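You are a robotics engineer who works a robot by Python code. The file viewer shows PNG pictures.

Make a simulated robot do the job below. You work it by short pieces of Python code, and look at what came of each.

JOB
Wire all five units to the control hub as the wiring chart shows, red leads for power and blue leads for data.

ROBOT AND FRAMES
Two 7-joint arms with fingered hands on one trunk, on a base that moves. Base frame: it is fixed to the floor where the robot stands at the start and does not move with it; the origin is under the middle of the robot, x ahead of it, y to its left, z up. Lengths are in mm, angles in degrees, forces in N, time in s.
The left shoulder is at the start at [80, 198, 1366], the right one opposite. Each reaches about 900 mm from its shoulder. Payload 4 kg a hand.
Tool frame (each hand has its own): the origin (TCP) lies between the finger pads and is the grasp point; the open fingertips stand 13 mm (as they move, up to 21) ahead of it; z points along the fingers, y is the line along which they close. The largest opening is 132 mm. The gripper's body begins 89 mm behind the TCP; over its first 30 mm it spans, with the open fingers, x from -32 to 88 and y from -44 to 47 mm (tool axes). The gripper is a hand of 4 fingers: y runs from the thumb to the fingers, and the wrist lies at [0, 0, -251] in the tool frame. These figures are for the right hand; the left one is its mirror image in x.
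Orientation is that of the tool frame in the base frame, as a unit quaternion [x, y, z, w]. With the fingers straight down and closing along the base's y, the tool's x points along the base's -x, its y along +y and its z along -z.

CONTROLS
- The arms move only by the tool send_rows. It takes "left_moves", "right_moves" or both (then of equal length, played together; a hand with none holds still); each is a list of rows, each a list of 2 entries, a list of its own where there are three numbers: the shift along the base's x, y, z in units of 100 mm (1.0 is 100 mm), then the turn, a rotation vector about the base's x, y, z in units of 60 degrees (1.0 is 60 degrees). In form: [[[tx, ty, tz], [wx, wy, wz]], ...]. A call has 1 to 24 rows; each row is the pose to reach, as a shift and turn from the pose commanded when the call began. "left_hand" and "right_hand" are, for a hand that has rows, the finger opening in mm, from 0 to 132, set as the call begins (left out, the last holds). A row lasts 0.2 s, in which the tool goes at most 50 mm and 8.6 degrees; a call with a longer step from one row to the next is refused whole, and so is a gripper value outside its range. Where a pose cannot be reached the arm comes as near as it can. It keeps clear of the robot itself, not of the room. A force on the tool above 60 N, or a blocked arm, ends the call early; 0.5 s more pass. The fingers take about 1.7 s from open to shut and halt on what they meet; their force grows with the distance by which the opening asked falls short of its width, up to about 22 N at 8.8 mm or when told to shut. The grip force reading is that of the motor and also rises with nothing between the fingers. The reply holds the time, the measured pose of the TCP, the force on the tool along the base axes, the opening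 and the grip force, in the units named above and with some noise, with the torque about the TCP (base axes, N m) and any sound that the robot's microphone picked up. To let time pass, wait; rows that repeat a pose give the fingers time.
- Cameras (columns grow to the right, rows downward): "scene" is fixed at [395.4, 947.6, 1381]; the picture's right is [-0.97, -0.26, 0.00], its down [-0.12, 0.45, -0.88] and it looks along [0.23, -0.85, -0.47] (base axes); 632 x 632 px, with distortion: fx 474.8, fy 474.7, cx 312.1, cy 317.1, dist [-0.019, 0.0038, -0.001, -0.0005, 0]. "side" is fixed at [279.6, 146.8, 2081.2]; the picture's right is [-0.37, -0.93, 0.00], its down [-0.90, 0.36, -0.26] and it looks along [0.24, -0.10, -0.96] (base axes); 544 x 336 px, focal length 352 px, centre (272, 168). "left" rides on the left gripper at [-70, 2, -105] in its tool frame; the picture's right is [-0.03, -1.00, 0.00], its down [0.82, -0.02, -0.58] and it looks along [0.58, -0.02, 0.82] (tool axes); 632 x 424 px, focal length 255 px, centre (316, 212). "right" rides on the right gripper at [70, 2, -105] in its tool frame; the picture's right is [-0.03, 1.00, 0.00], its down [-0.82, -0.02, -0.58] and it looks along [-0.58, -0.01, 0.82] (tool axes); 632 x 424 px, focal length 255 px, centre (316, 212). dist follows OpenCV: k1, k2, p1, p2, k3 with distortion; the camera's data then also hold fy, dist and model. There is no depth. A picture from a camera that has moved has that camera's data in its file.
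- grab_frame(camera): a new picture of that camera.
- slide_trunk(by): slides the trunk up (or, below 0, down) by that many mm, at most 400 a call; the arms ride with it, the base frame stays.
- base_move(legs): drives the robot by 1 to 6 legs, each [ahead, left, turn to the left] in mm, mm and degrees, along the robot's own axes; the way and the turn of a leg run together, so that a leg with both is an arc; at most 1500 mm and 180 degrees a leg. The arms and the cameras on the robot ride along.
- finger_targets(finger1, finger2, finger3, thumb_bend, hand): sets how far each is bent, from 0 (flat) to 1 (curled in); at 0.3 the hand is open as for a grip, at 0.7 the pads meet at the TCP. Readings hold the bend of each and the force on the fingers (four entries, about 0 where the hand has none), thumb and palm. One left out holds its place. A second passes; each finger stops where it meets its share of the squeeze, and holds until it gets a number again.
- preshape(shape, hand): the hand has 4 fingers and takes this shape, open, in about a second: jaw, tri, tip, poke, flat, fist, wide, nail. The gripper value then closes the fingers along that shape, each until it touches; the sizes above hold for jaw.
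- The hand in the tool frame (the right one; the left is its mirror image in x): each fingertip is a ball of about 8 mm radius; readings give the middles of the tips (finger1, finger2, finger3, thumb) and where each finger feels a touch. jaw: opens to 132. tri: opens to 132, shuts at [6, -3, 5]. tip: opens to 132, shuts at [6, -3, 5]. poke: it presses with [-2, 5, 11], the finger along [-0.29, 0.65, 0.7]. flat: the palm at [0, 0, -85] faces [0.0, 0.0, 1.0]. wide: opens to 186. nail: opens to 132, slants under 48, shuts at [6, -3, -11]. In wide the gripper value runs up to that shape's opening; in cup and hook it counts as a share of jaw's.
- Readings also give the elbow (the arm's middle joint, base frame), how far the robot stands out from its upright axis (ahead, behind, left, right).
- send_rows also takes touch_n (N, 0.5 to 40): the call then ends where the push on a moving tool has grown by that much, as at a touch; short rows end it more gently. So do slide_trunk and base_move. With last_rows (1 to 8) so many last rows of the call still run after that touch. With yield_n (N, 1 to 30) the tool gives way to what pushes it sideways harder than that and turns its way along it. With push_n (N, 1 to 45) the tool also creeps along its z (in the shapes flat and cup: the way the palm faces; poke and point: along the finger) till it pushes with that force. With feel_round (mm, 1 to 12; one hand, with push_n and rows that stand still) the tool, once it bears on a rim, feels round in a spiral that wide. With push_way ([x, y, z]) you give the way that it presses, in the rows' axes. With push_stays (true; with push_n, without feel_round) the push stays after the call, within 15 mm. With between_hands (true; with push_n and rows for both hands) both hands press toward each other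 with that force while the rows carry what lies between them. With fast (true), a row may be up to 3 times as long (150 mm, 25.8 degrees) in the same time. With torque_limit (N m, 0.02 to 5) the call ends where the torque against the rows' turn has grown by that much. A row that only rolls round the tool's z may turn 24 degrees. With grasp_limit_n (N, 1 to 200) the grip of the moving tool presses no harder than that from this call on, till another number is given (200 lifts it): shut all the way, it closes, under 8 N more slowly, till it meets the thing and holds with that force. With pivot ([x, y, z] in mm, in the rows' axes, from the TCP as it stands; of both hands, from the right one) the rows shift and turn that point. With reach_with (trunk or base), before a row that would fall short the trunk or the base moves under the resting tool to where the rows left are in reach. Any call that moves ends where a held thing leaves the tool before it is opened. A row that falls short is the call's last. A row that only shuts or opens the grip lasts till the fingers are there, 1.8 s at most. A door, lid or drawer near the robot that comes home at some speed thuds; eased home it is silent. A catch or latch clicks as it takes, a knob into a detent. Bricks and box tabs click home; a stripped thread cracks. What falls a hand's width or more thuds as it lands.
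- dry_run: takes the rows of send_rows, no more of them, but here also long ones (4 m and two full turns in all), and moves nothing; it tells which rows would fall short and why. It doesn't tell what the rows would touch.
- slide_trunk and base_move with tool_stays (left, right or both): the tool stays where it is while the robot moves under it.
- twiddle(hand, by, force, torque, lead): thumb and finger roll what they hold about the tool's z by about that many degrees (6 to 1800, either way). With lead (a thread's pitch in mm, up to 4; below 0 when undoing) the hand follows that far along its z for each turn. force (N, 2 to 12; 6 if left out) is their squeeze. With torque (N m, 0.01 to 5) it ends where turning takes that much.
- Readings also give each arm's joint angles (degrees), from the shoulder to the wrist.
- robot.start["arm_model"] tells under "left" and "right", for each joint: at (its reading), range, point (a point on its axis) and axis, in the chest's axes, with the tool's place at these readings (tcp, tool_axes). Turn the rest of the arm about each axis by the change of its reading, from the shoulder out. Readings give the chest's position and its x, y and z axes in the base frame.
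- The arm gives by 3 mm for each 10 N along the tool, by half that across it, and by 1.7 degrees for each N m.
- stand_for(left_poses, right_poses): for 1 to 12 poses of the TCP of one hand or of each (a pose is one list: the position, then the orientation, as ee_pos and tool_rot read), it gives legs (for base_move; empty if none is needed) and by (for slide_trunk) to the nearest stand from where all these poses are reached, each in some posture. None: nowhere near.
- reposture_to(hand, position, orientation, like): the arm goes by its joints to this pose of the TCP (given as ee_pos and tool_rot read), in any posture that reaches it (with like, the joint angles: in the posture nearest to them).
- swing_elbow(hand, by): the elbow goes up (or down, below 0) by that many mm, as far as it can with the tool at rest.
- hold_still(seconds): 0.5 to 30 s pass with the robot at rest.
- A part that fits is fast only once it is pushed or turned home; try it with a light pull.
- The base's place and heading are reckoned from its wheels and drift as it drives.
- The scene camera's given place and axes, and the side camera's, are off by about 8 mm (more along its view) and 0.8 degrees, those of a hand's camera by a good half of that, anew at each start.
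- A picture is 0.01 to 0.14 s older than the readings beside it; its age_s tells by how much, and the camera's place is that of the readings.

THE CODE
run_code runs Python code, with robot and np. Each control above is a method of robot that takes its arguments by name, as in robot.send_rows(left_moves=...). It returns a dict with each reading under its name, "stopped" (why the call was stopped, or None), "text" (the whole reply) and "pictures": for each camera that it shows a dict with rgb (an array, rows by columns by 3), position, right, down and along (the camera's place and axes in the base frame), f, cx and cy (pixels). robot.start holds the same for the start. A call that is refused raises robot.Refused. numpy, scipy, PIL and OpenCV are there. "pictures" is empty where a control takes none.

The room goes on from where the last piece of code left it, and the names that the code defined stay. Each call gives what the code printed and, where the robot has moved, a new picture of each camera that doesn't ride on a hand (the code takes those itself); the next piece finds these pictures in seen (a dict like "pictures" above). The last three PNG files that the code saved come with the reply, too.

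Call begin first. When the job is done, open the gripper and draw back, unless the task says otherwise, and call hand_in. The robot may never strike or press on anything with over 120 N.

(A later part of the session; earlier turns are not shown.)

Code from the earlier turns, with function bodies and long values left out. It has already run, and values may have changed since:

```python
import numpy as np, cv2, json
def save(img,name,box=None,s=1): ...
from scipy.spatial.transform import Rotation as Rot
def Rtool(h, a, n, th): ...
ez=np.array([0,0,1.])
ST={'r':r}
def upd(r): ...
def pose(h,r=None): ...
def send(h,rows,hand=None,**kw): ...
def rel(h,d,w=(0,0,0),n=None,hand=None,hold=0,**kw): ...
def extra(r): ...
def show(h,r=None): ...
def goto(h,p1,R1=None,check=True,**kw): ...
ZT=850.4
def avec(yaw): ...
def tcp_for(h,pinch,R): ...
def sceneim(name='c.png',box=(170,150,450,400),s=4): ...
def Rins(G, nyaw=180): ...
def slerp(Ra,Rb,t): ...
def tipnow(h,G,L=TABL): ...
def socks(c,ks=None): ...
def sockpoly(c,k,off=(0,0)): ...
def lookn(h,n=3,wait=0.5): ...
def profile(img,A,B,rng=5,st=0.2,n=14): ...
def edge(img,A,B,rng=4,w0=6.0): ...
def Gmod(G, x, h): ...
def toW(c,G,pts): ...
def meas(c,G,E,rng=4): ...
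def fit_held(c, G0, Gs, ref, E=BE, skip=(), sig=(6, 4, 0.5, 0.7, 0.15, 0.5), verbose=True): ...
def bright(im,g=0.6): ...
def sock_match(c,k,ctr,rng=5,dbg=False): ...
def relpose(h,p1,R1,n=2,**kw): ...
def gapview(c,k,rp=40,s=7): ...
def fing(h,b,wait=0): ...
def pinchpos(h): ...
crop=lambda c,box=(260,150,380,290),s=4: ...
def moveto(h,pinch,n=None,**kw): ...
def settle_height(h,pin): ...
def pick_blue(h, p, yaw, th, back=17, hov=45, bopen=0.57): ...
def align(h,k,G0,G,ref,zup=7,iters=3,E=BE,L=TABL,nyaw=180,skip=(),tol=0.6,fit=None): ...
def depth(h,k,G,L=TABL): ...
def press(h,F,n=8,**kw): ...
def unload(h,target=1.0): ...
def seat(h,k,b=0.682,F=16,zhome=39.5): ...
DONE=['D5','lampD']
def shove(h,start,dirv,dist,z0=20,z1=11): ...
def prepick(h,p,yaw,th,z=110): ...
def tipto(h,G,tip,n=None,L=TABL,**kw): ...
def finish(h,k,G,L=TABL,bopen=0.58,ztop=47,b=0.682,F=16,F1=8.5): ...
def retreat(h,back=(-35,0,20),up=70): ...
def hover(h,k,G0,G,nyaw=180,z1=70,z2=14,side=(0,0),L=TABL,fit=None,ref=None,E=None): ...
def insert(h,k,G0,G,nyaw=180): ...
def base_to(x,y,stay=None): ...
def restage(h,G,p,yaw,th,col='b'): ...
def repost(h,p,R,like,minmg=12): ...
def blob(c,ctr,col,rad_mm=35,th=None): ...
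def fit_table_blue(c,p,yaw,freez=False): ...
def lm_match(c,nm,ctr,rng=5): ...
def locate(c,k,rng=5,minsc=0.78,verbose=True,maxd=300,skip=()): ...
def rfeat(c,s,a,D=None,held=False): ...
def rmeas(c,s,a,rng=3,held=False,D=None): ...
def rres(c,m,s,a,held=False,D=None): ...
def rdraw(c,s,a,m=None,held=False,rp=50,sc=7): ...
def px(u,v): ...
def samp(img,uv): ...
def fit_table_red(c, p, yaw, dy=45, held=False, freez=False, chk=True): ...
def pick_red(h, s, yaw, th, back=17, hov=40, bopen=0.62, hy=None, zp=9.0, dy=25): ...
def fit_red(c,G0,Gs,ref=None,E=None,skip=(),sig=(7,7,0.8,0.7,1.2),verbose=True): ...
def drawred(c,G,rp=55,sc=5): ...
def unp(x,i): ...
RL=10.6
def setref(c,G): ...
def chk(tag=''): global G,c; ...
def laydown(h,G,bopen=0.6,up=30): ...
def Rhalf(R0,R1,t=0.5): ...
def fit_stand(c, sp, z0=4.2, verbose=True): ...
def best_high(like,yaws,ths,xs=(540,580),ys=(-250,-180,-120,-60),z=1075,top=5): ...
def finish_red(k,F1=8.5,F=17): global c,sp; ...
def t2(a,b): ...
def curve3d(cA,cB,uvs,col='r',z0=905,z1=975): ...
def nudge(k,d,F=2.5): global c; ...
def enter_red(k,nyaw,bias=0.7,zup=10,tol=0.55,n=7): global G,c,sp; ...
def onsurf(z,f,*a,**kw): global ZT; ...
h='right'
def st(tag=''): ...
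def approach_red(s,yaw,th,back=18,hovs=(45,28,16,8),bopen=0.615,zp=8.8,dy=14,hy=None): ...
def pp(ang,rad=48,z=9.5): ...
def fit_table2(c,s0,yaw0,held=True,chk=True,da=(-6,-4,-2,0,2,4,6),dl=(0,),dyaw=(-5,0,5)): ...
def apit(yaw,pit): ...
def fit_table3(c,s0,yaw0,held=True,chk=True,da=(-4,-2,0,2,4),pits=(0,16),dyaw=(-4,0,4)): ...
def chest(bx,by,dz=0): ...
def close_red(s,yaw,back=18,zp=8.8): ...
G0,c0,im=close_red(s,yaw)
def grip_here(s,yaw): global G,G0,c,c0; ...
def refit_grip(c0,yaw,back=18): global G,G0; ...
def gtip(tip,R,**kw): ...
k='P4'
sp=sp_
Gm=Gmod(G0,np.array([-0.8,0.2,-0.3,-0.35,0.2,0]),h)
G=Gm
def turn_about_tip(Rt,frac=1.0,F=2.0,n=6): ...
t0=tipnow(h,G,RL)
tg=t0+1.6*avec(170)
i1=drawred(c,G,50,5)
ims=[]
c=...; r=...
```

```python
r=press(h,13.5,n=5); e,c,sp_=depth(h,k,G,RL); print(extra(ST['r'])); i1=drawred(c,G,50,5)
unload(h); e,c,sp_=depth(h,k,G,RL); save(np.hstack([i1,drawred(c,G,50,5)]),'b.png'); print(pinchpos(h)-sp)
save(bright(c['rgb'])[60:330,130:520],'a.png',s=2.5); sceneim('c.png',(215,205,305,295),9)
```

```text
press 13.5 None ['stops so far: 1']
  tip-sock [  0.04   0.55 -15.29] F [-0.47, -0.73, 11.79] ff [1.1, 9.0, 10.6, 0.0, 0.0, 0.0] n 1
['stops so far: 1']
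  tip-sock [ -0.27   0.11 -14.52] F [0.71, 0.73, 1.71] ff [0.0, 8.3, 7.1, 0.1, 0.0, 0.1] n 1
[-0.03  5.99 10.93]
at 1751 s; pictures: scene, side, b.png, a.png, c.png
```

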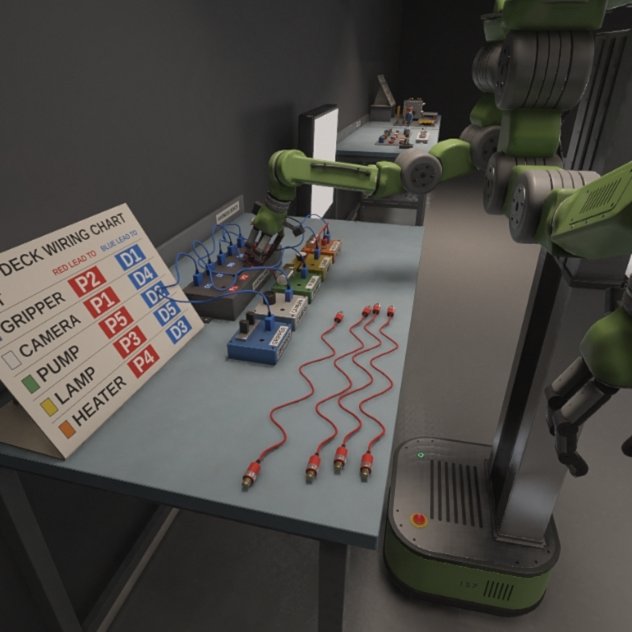

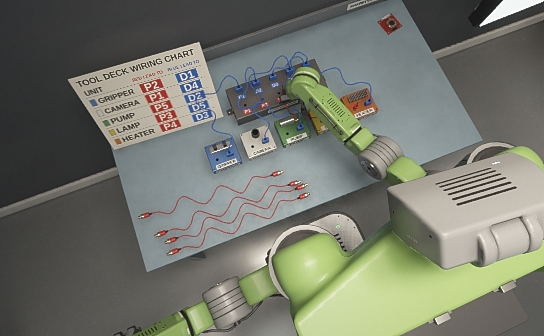

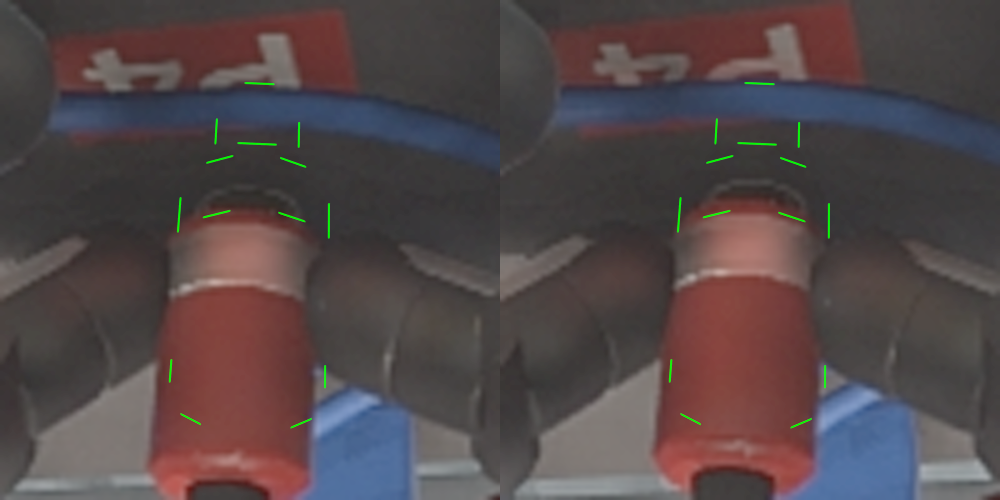

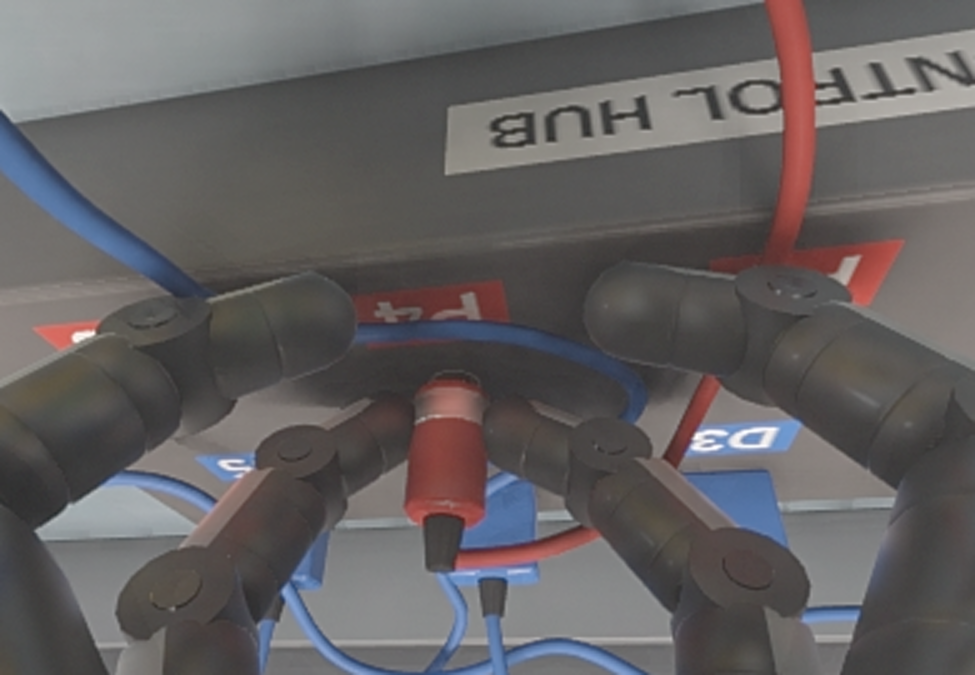

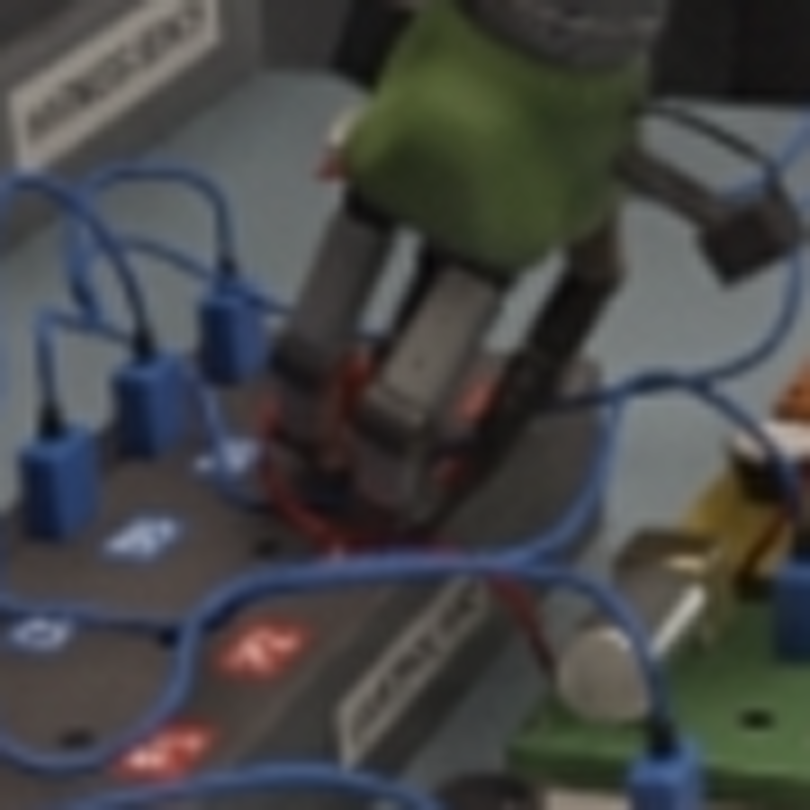

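```python
fing(h,0.66); fing(h,0.615,0.5); c=lookn(h,2); ims=[bright(c['rgb'])[110:330,200:440]]
n_=avec(170); l_=pose(h)[1][:,1].copy(); l_[2]=0
off=(pinchpos(h)-sp)@l_; print('lateral off',off)
rel(h,-min(off,4.5)*l_+[0,0,4],n=3); c=lookn(h,2); ims.append(bright(c['rgb'])[110:330,200:440])
rel(h,22*n_+[0,0,4],n=6); c=lookn(h,2); ims.append(bright(c['rgb'])[110:330,200:440]); print(pinchpos(h)-sp)
save(np.hstack(ims),'a.png',s=2.2); sceneim('c.png',(215,205,305,295),9)
```

```text
lateral off 4.804074096978507
[-22.03   5.11  19.36]
at 1759 s; pictures: scene, side, a.png, c.png
```

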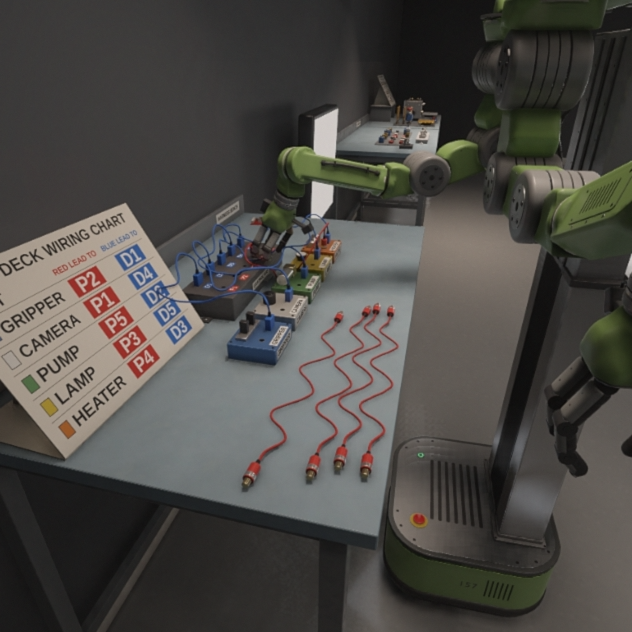

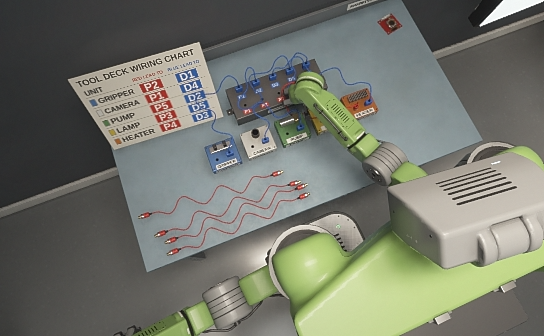

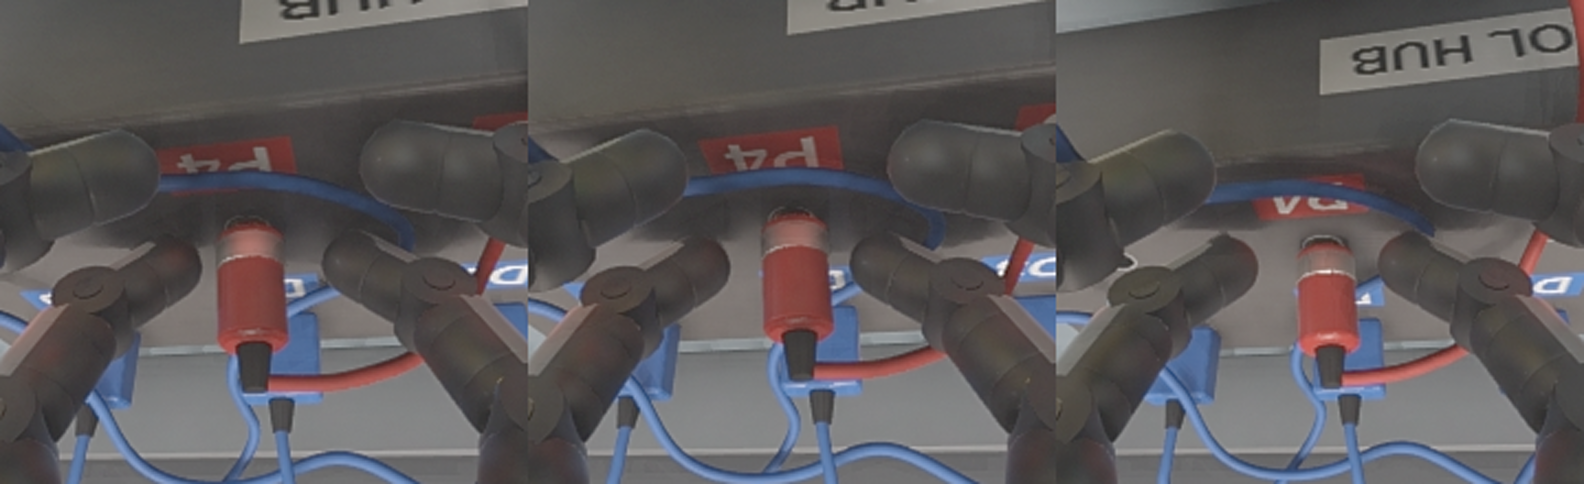

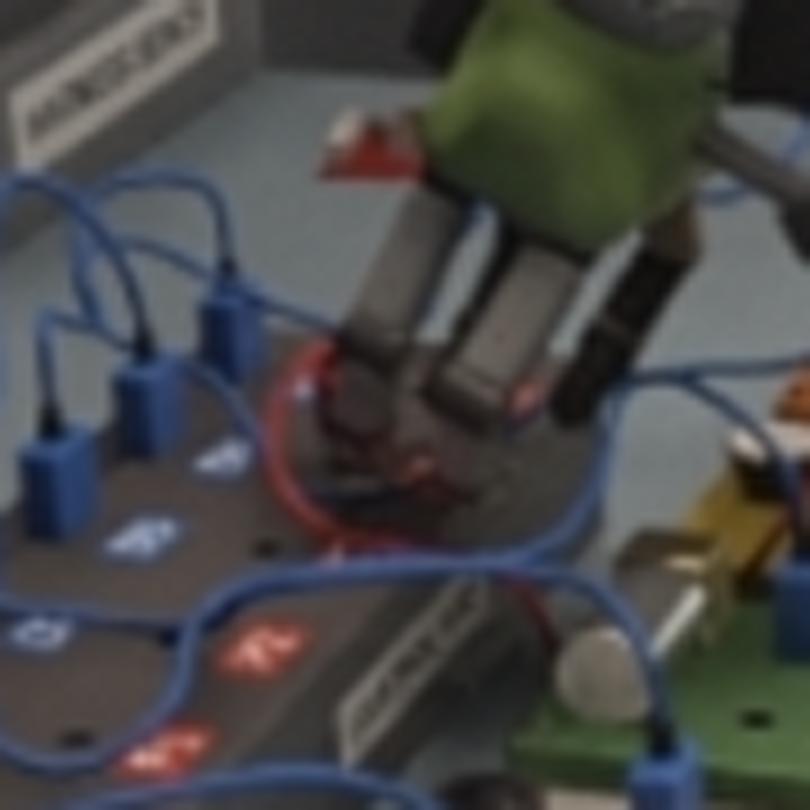

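```python
rel(h,[0,0,42],n=7,touch_n=2); c=lookn(h,2); ims=[bright(c['rgb'])[110:330,200:440]]
sp_,sy,ob=locate(c,k,skip=(k,)); x,im0=fit_stand(c,sp_); print('stand',x-sp_)
fing(h,0.69,0.5); print(ST['r'][h+'_fingertips'][1:3])
moveto(h,np.r_[sp_[:2],sp_[2]+60]); c=lookn(h,2); ims.append(bright(c['rgb'])[110:330,200:440])
sp_,sy,ob=locate(c,k,skip=(k,)); x,im1=fit_stand(c,sp_); print('stand',x-sp_,'pinch',pinchpos(h)-sp_)
save(np.hstack(ims),'a.png',s=2.5); save(np.hstack([im0,im1]),'b.png'); sceneim('c.png',(215,195,305,285),9)
```

```text
sock P4 off [ -4.58 -18.69  -1.32  -1.64] LP2:0.95 LP4:0.93 res 0.2
  standing [0.1 1.4 4.4] res [-0.3  0.4 -0.1  1.1  0.9 -0.2  1.2 -0.1  0.4 -0.   0. ]
stand [0.11 1.35 4.43]
[[-17.8, 10.2, 5.0], [-18.0, -9.7, 5.0]]
sock P4 off [ -4.21 -19.79  -0.19  -1.66] P3:0.79 LD2:0.86 LP4:0.95 res 0.3
  standing [-1.9  2.1  4.6] res [-1.7  0.2 -0.6  0.2 -0.   1.3 -0.6 -0.2 -1.6  0.2  0. ]
stand [-1.88  2.06  4.63] pinch [-0.81 -1.01 60.87]
at 1764 s; pictures: scene, side, a.png, b.png, c.png
```

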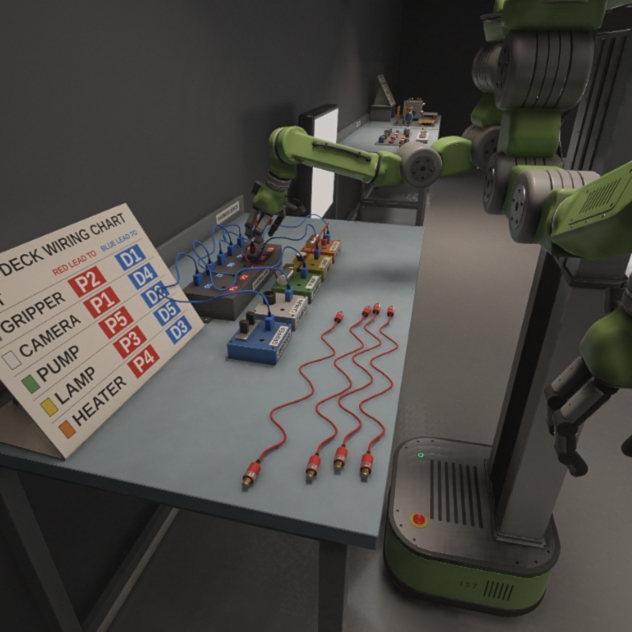

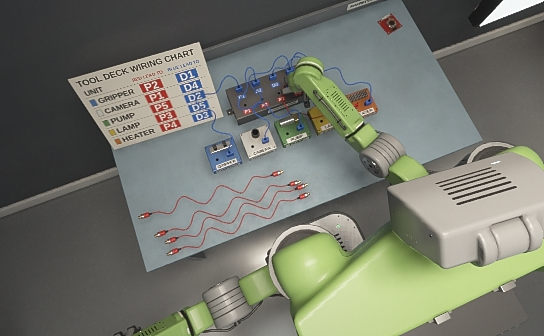

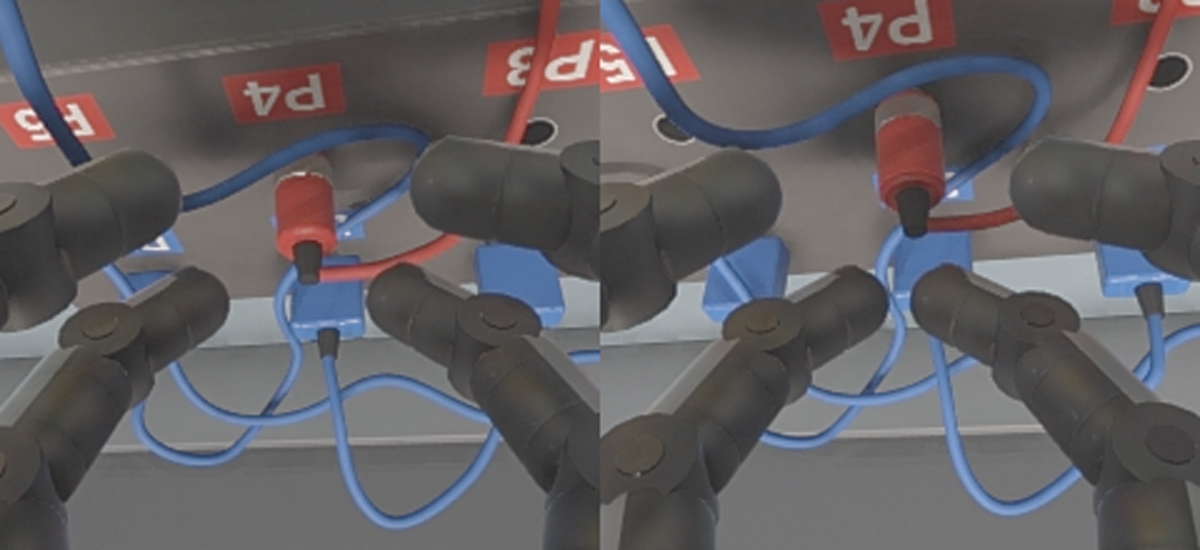

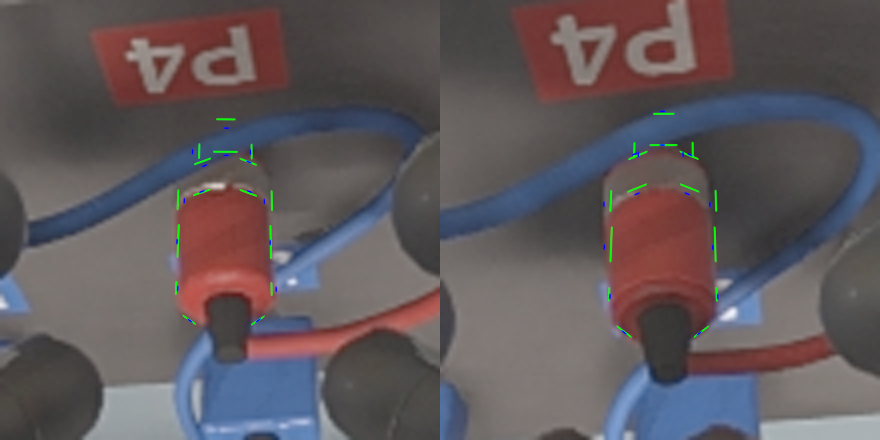

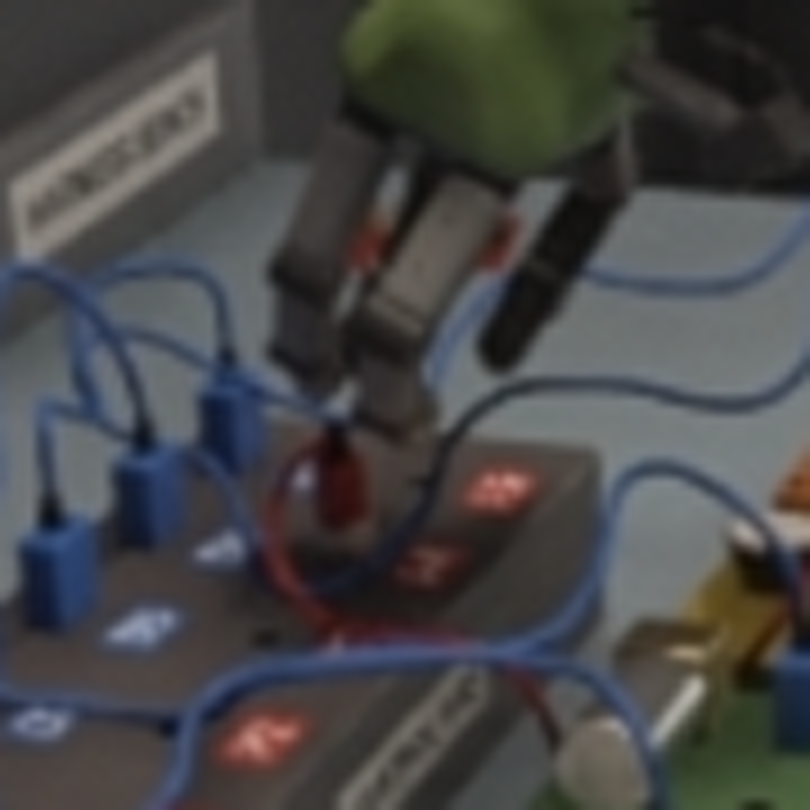

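```python
tg=np.r_[(sp_+[-0.8,1.8,0])[:2],sp_[2]]; fing(h,0.678,0.5); print(ST['r'][h+'_fingertips'][1:3])
moveto(h,tg+[0,0,53]); upd(robot.hold_still(seconds=0.5)); e=pinchpos(h)-tg; print(e)
if np.linalg.norm(e[:2])>1.2: rel(h,-e*[0.8,0.8,0]); upd(robot.hold_still(seconds=0.5)); print(pinchpos(h)-tg)
r=press(h,4,n=10); c=lookn(h,2); r=ST['r']; print(pinchpos(h)-tg,r[h+'_finger forces'],r[h+'_mean force'],r[h+'_fingertips'][1:3],r[h+'_touch'])
save(bright(c['rgb'])[110:330,200:440],'a.png',s=3.5); sceneim('c.png',(215,195,305,285),9)
```

```text
[[-18.4, 13.0, 4.5], [-18.0, -13.3, 4.4]]
[ 1.59  0.09 51.17]
[-1.21  0.39 52.57]
  press 4 None ['stops so far: 1']
Traceback (most recent call last):
  File "code238", line 4, in <module>
    r=press(h,4,n=10); c=lookn(h,2); r=ST['r']; print(pinchpos(h)-tg,r[h+'_finger forces'],r[h+'_mean force'],r[h+'_fingertips'][1:3],r[h+'_touch'])
                                                                                                                                      ~^^^^^^^^^^^^
KeyError: 'right_touch'
at 1771 s; pictures: scene, side
```

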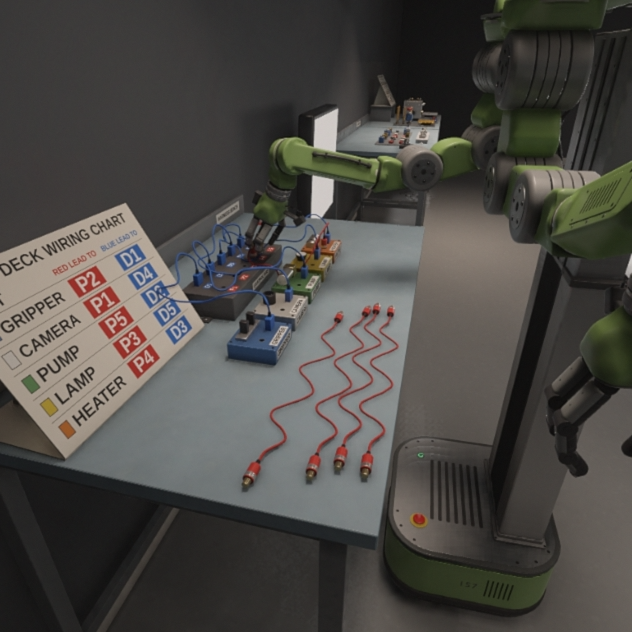

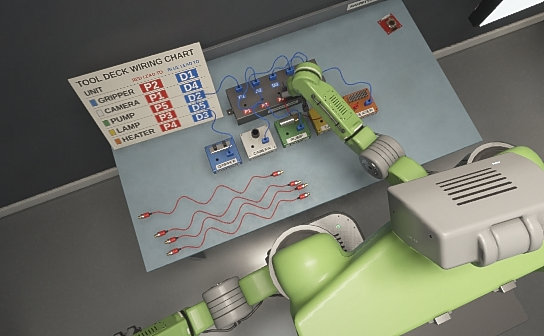

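```python
r=ST['r']; print(pinchpos(h)-tg,r[h+'_finger forces'],r[h+'_mean force'],r[h+'_fingertips'][1:3])
save(bright(c['rgb'])[110:330,200:440],'a.png',s=3.5); sceneim('c.png',(215,195,305,285),9)
```

```text
[-0.41  1.69 38.12] [0.1, 0.0, 0.0, 0.0, 0.0, 0.1] [0.31, -0.04, 0.86] [[-17.5, 12.5, 4.3], [-18.0, -13.3, 4.4]]
at 1771 s; pictures: a.png, c.png
```

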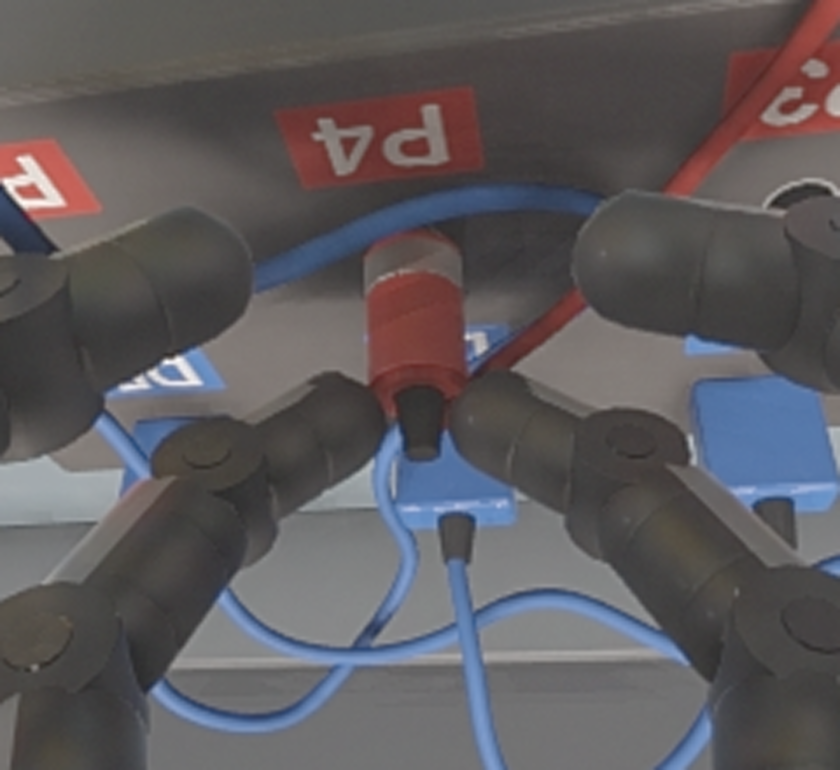

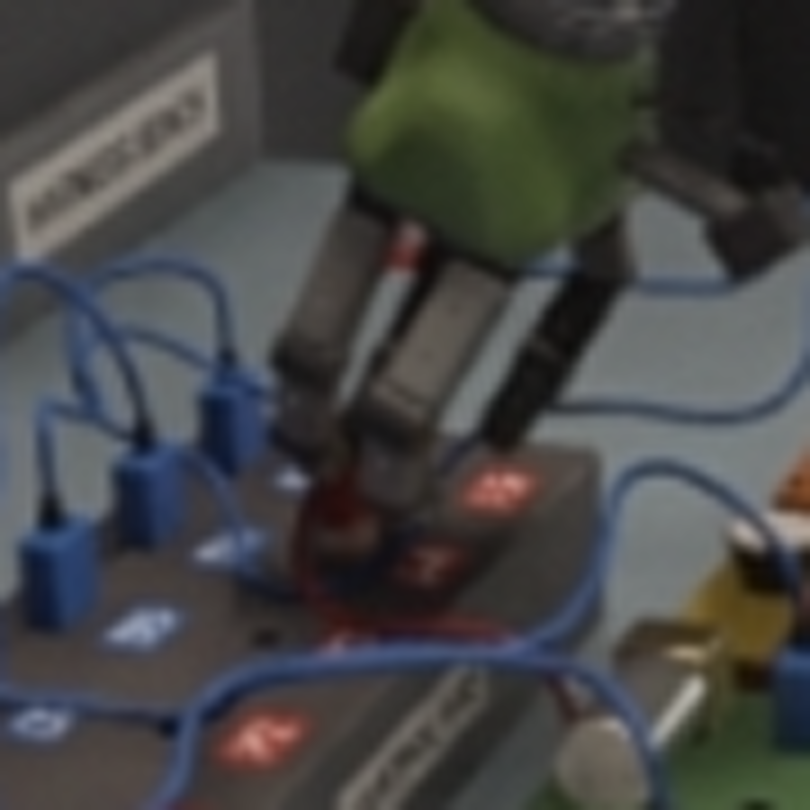

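```python
r=fing(h,0.695,0.5); heard=[]; print(r[h+'_fingertips'][1:3],r[h+'_finger forces'])
r=press(h,5,n=8); heard+=extra(r); print(pinchpos(h)-tg,r[h+'_finger forces'])
r=press(h,17,n=10); heard+=extra(r); c=lookn(h,2); r=ST['r']; heard+=extra(r)
print(pinchpos(h)-tg,r[h+'_finger forces'],r[h+'_mean force'],r[h+'_fingertips'][1:3],heard)
save(bright(c['rgb'])[110:330,200:440],'a.png',s=3.5)
```

```text
[[-18.1, 10.5, 5.9], [-18.0, -9.7, 6.6]] [0.1, 3.0, 4.8, 0.1, 0.0, 0.0]
  press 5 None ['stops so far: 1']
[-0.52  1.09 38.29] [0.1, 2.7, 4.5, 0.0, 0.0, 0.0]
  press 17 None ['heard: snap', 'stops so far: 1']
[-1.26  1.56 33.26] [0.0, 6.3, 11.4, 0.0, 0.0, 0.1] [-1.49, -2.21, 17.55] [[-17.2, 8.9, 5.7], [-17.8, -10.9, 5.6]] ['stops so far: 1', 'heard: snap', 'stops so far: 1', 'stops so far: 1']
at 1777 s; pictures: scene, side, a.png
```

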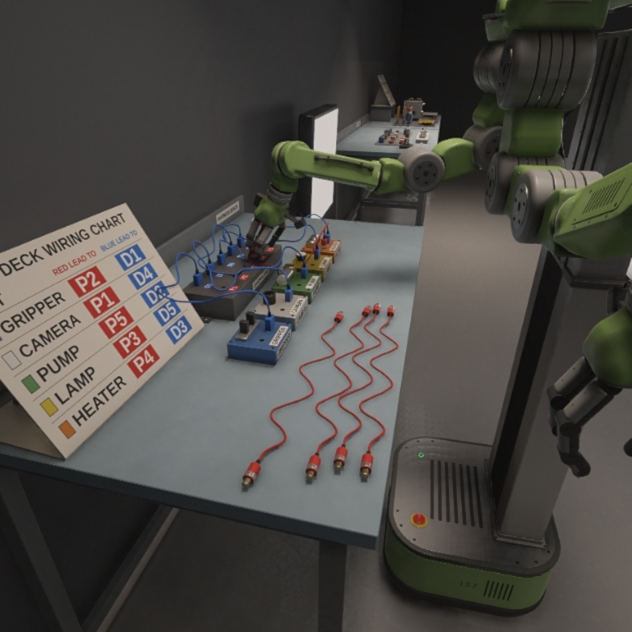

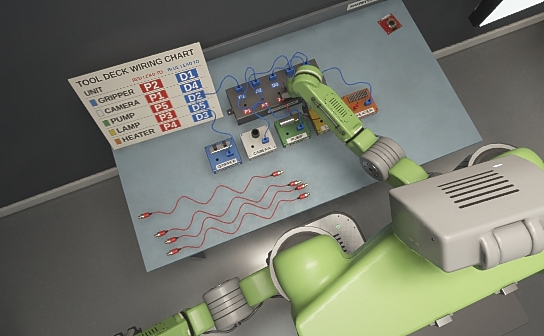

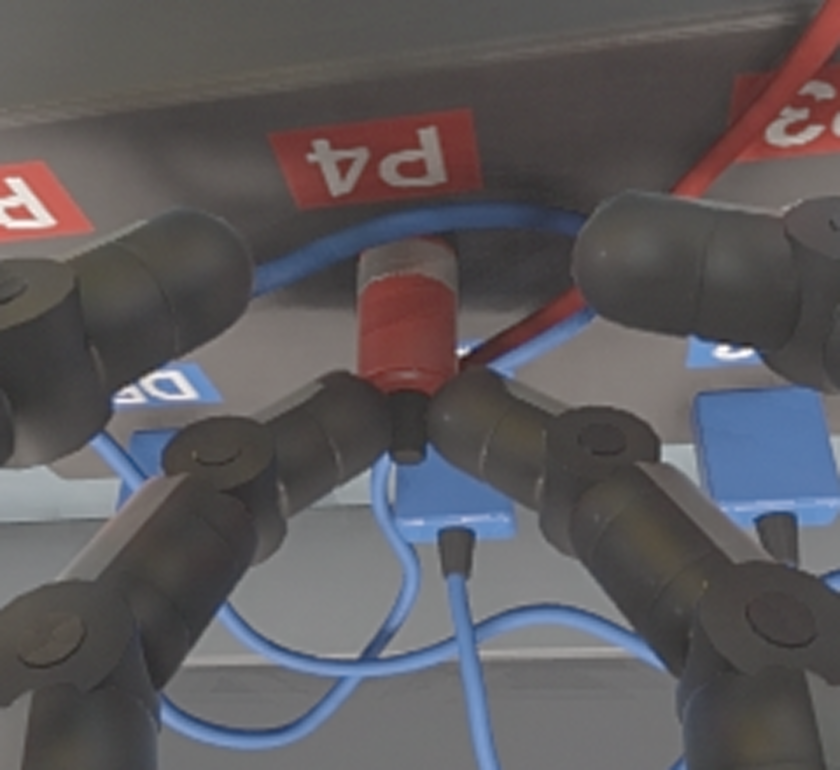

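```python
unload(h); fing(h,0.61,0.5); rel(h,[0,0,4]); rel(h,25*avec(170)+[0,0,8],n=5,touch_n=2); c=lookn(h,2); i1=bright(c['rgb'])[110:330,200:440]; sceneim('c.png',(215,175,325,285),7)
rel(h,[0,0,35],n=5,touch_n=2); c=lookn(h,2); sp_,sy,ob=locate(c,k,skip=(k,)); x,im1=fit_stand(c,sp_,0.3); print(x-sp_)
DONE.append('P4')
save(bright(c['rgb']),'a.png',s=2); sceneim('b.png',(200,150,350,300),6)
```

```text
sock P4 off [ -3.2  -19.08  -0.11  -1.7 ] P3:0.95 P5:0.95 LD1:0.95 LP2:0.95 LP4:0.93 res 0.5
  standing [-1.8  0.5  0.8] res [-0.  -0.  -0.   0.2 -0.6 -0.9 -0.  -0.  -1.  -1.6  0.1]
[-1.78  0.46  0.8 ]
at 1788 s; pictures: scene, side, c.png, a.png, b.png
```

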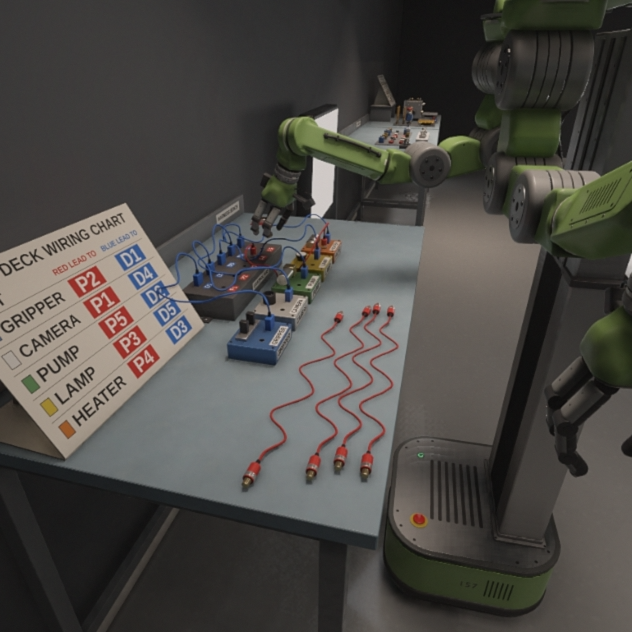

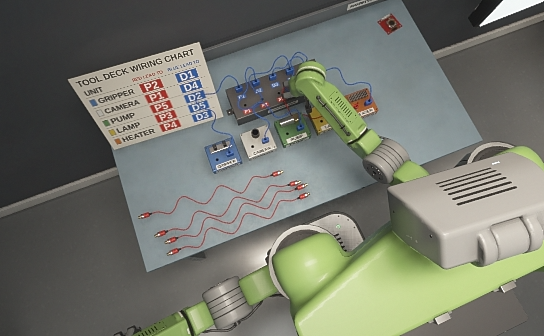

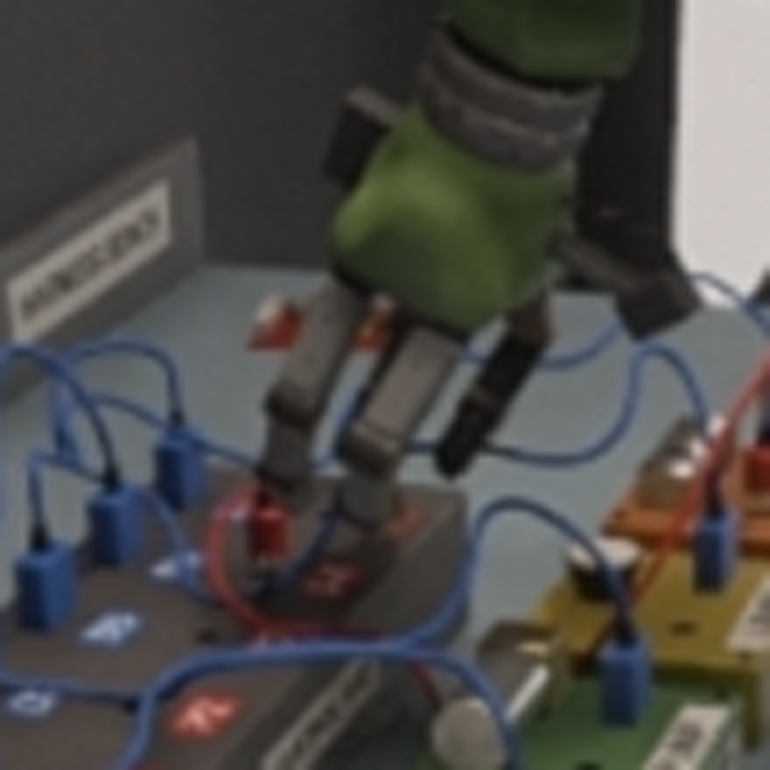

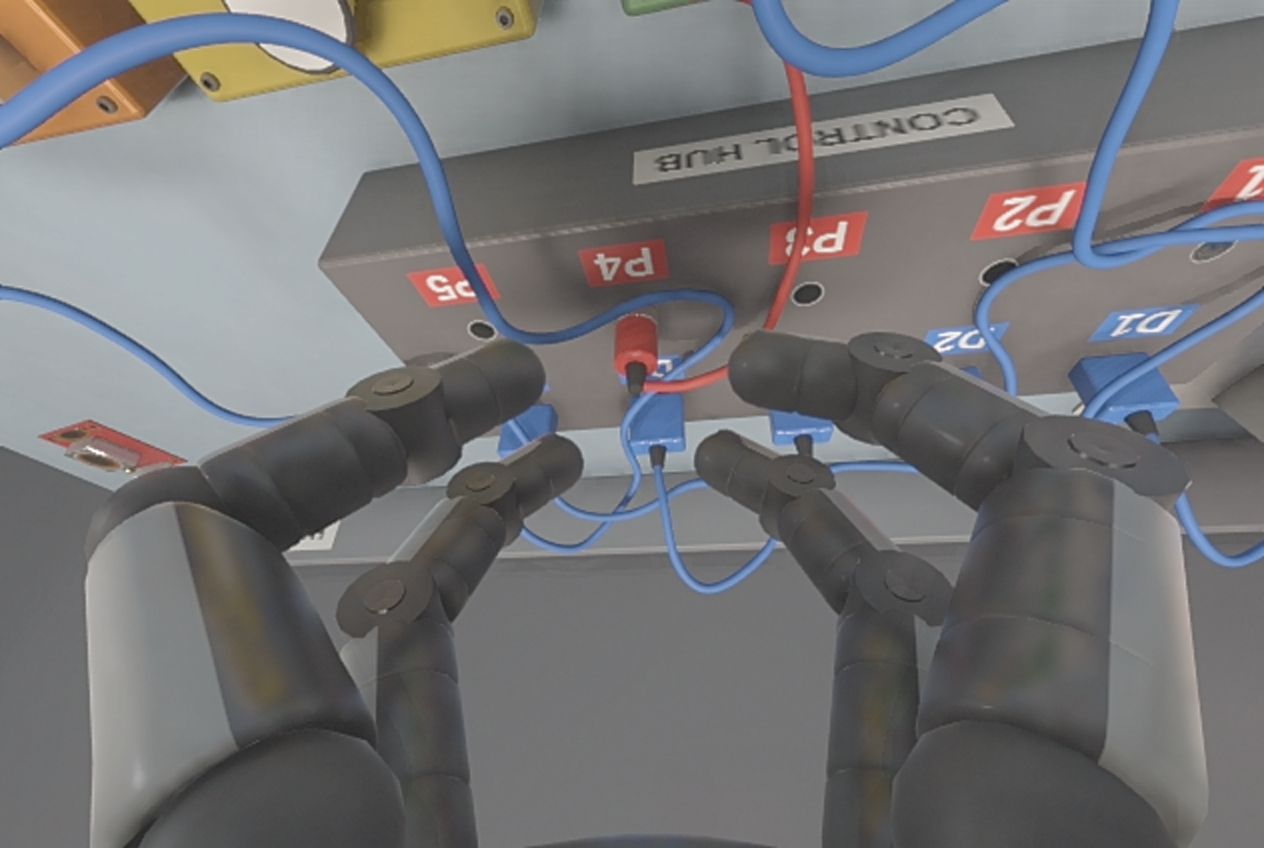

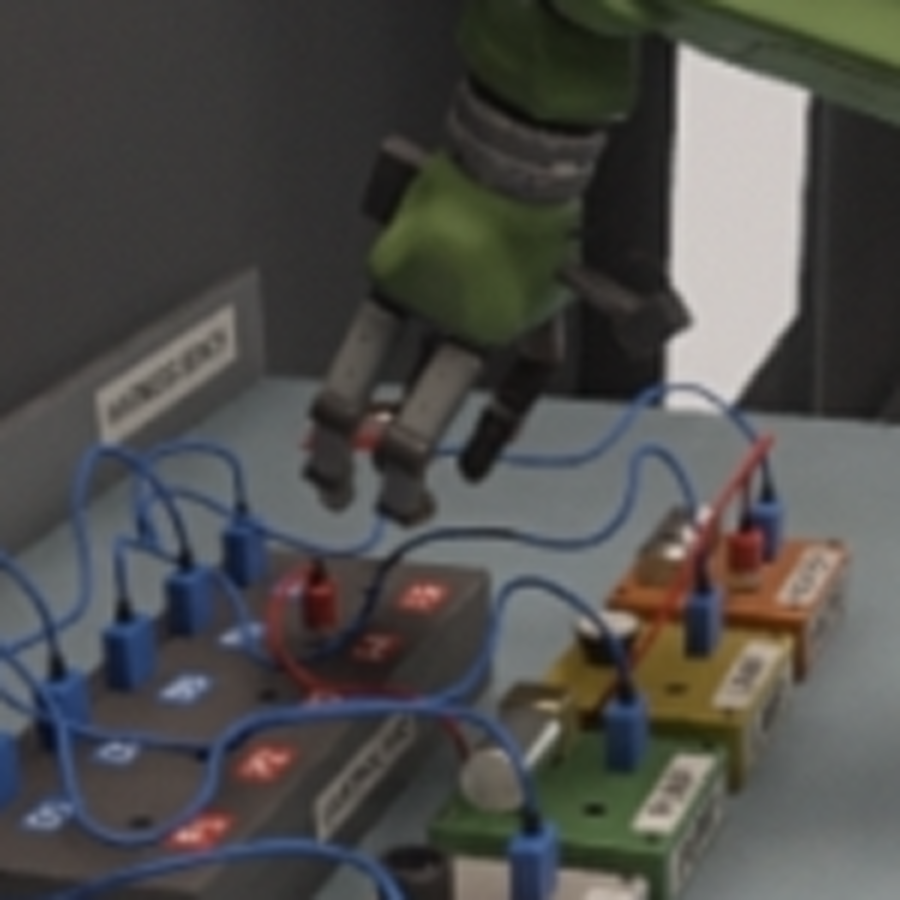

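```python
moveto(h,[770,-180,1050],touch_n=2.5)
base_to(55,-112); base_to(55,240); print(pinchpos(h))
R=Rtool(h,avec(225),ez,5); goto(h,tcp_for(h,[590,100,1020],R),R)
R=Rtool(h,avec(270),ez,35); goto(h,tcp_for(h,[568,20,970],R),R)
R=Rtool(h,avec(270),ez,65); goto(h,tcp_for(h,[568,13,ZT+80],R),R); show(h)
c=lookn(h,2); s,yaw,im=fit_table_red(c,[568,13],270,dy=25,held=True,chk=False); save(im,'b.png'); save(bright(c['rgb']),'a.png',s=1.5)
```

```text
base [60.8, -107.4, 0.2] None ['stops so far: 1']
base [53.9, 235.6, -0.2] None ['stops so far: 1']
[ 645.75  165.24 1049.68]
right [570.3, 11.0, 948.7] F [0.2, 1.1, -0.2] open 38.2 ff [0.1, 0.1, 0.1, 0.1, 0.0, 0.0] q [-24.6, 8.3, 45.3, 28.1, -7.4, -138.5, -108.3] elb [299.5, 115.4, 1132.8] ['stops so far: 1']
red [567.33  -7.93 858.4 ] yaw 265.1 med 0.13 bad 2
at 1803 s; pictures: scene, side, b.png, a.png
```

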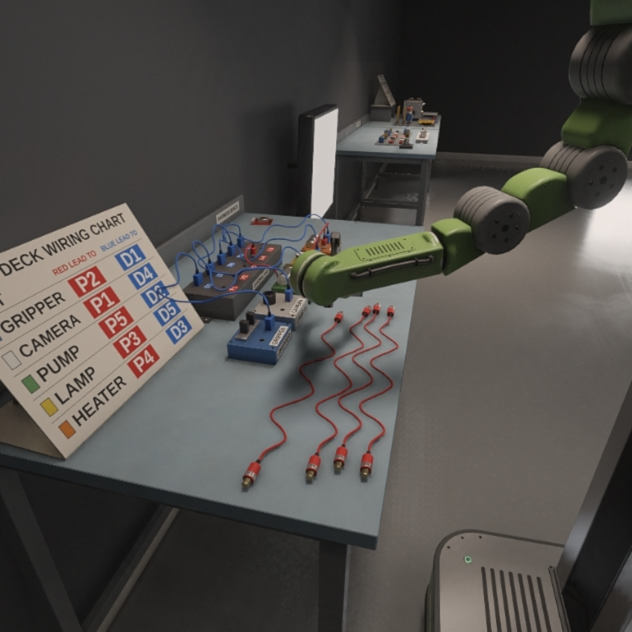

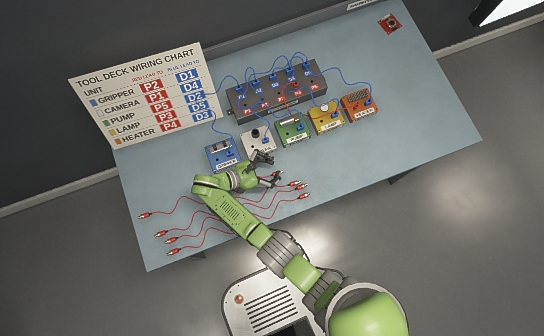

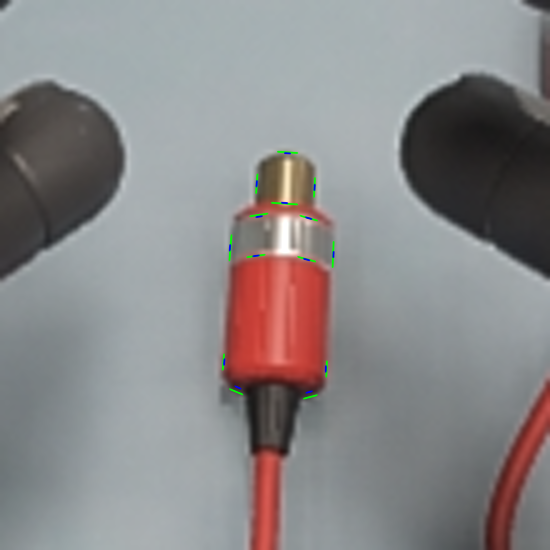

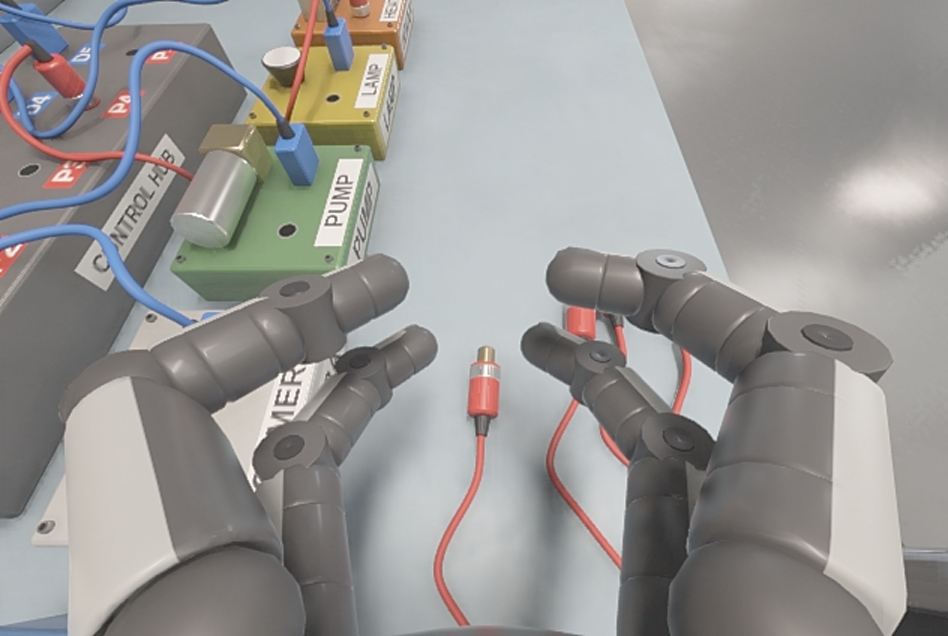

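```python
def down_to_axis(pin):
    moveto(h,np.r_[pin[:2],ZT+11.5],touch_n=2.0); upd(robot.hold_still(seconds=0.5))
    for it in range(4):
        e=pinchpos(h)-np.r_[pin[:2],ZT+8.6]; r=ST['r']; f=max(r[h+'_finger forces'][1:3])
        if it>0 and f<0.3 and e[2]<0.45 and np.linalg.norm(e[:2])<1.8: break
        d=-e*[0.8,0.8,1]
        if f>=0.3: d[2]=1.2
        rel(h,d,n=3,touch_n=1.5); upd(robot.hold_still(seconds=0.5))
    r=ST['r']; print('pinch height',round(pinchpos(h)[2]-ZT,1),'ff',r[h+'_finger forces'][1:3],'off',(pinchpos(h)-pin)[:2])
def pick2(s,yaw,th=66,back=18,hy=None,hovs=(40,14),close=True):
    global G,G0,c,c0
    fing(h,0.62); ims=[]
    for i,hv in enumerate(hovs):
        a=avec(yaw); R=Rtool(h,a if hy is None else avec(hy),ez,th); pin=np.r_[s[:2],ZT+8.6]-back*a
        goto(h,tcp_for(h,pin+[0,0,hv],R),R,step=20 if i==0 else 10); c=lookn(h,2); s,yaw,pit,im=fit_table3(c,s,yaw,pits=(0,17),da=(-3,0,3),dyaw=(-3,3))
        assert pit==0
    down_to_axis(s-back*avec(yaw))
    c=lookn(h,2); s,yaw,pit,im0=fit_table3(c,s,yaw,pits=(0,),da=(-2,0,2),dyaw=(-2,2)); e=pinchpos(h)-(s-back*avec(yaw)); print('err',e)
    assert np.linalg.norm(e[:2])<3
    for b in (0.655,0.85): r=fing(h,b)
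    c0=c=lookn(h,2); r=ST['r']; print('grip',r[h+'_finger forces'][1:3],r[h+'_fingertips'][1:3],r[h+'_mean force'])
    im=refit_grip(c0,yaw if hy is None else (yaw+hy)/2,back)
    rel(h,[0,0,12],n=3); i1=chk(); rel(h,[0,0,20],n=3); i2=chk()
    save(np.hstack([cv2.resize(im0,(400,400)),cv2.resize(im,(400,400)),i1,i2]),'a.png')
pick2(s,yaw,th=65,hy=271)
```

```text
red [565.5  -7.8 858.4] yaw 265.2 pitch 0 score 0.19 bad 1
red [566.3  -8.6 858.4] yaw 265.3 pitch 0 score 0.13 bad 0
pinch height 8.0 ff [0.0, 0.0] off [ 0.45 -1.2 ]
red [566.6  -7.9 858.4] yaw 265.2 pitch 0 score 0.21 bad 0
err [ 0.04 -1.99 -0.23]
grip [6.8, 6.7] [[-18.1, 13.5, 4.3], [-17.6, -14.7, 5.5]] [0.24, -0.09, 0.1]
red [567.2  -7.2 858.4] yaw 266.0 pitch 0 score 0.29 bad 1
pinch in plug frame [-15.39   0.61  -0.05]
held: pitch,yaw,ax,lat,nrm [-0.5   0.59  0.31 -0.12 -0.69] res [ 0.1 -0.2 -1.1 -0.1 -0.   1.4  0.1 -0.5  0.1  0.3  0.4 -0.1  0.1 -0. ]
     [568.   8. 871.] [[-18.1, 13.5, 4.3], [-17.6, -14.7, 5.5]] [6.8, 6.9] [0.12, 0.17, -0.32]
held: pitch,yaw,ax,lat,nrm [-0.4   0.68  0.33 -0.14 -0.71] res [ 0.1 -0.1 -0.2 -0.1  0.   0.3  0.1 -0.5  0.1  0.3  0.1 -0.2  0.1 -0.2]
     [568.  10. 892.] [[-18.1, 13.5, 4.3], [-17.6, -14.7, 5.5]] [6.8, 6.9] [-0.23, -0.12, 0.08]
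at 1818 s; pictures: scene, side, a.png
```

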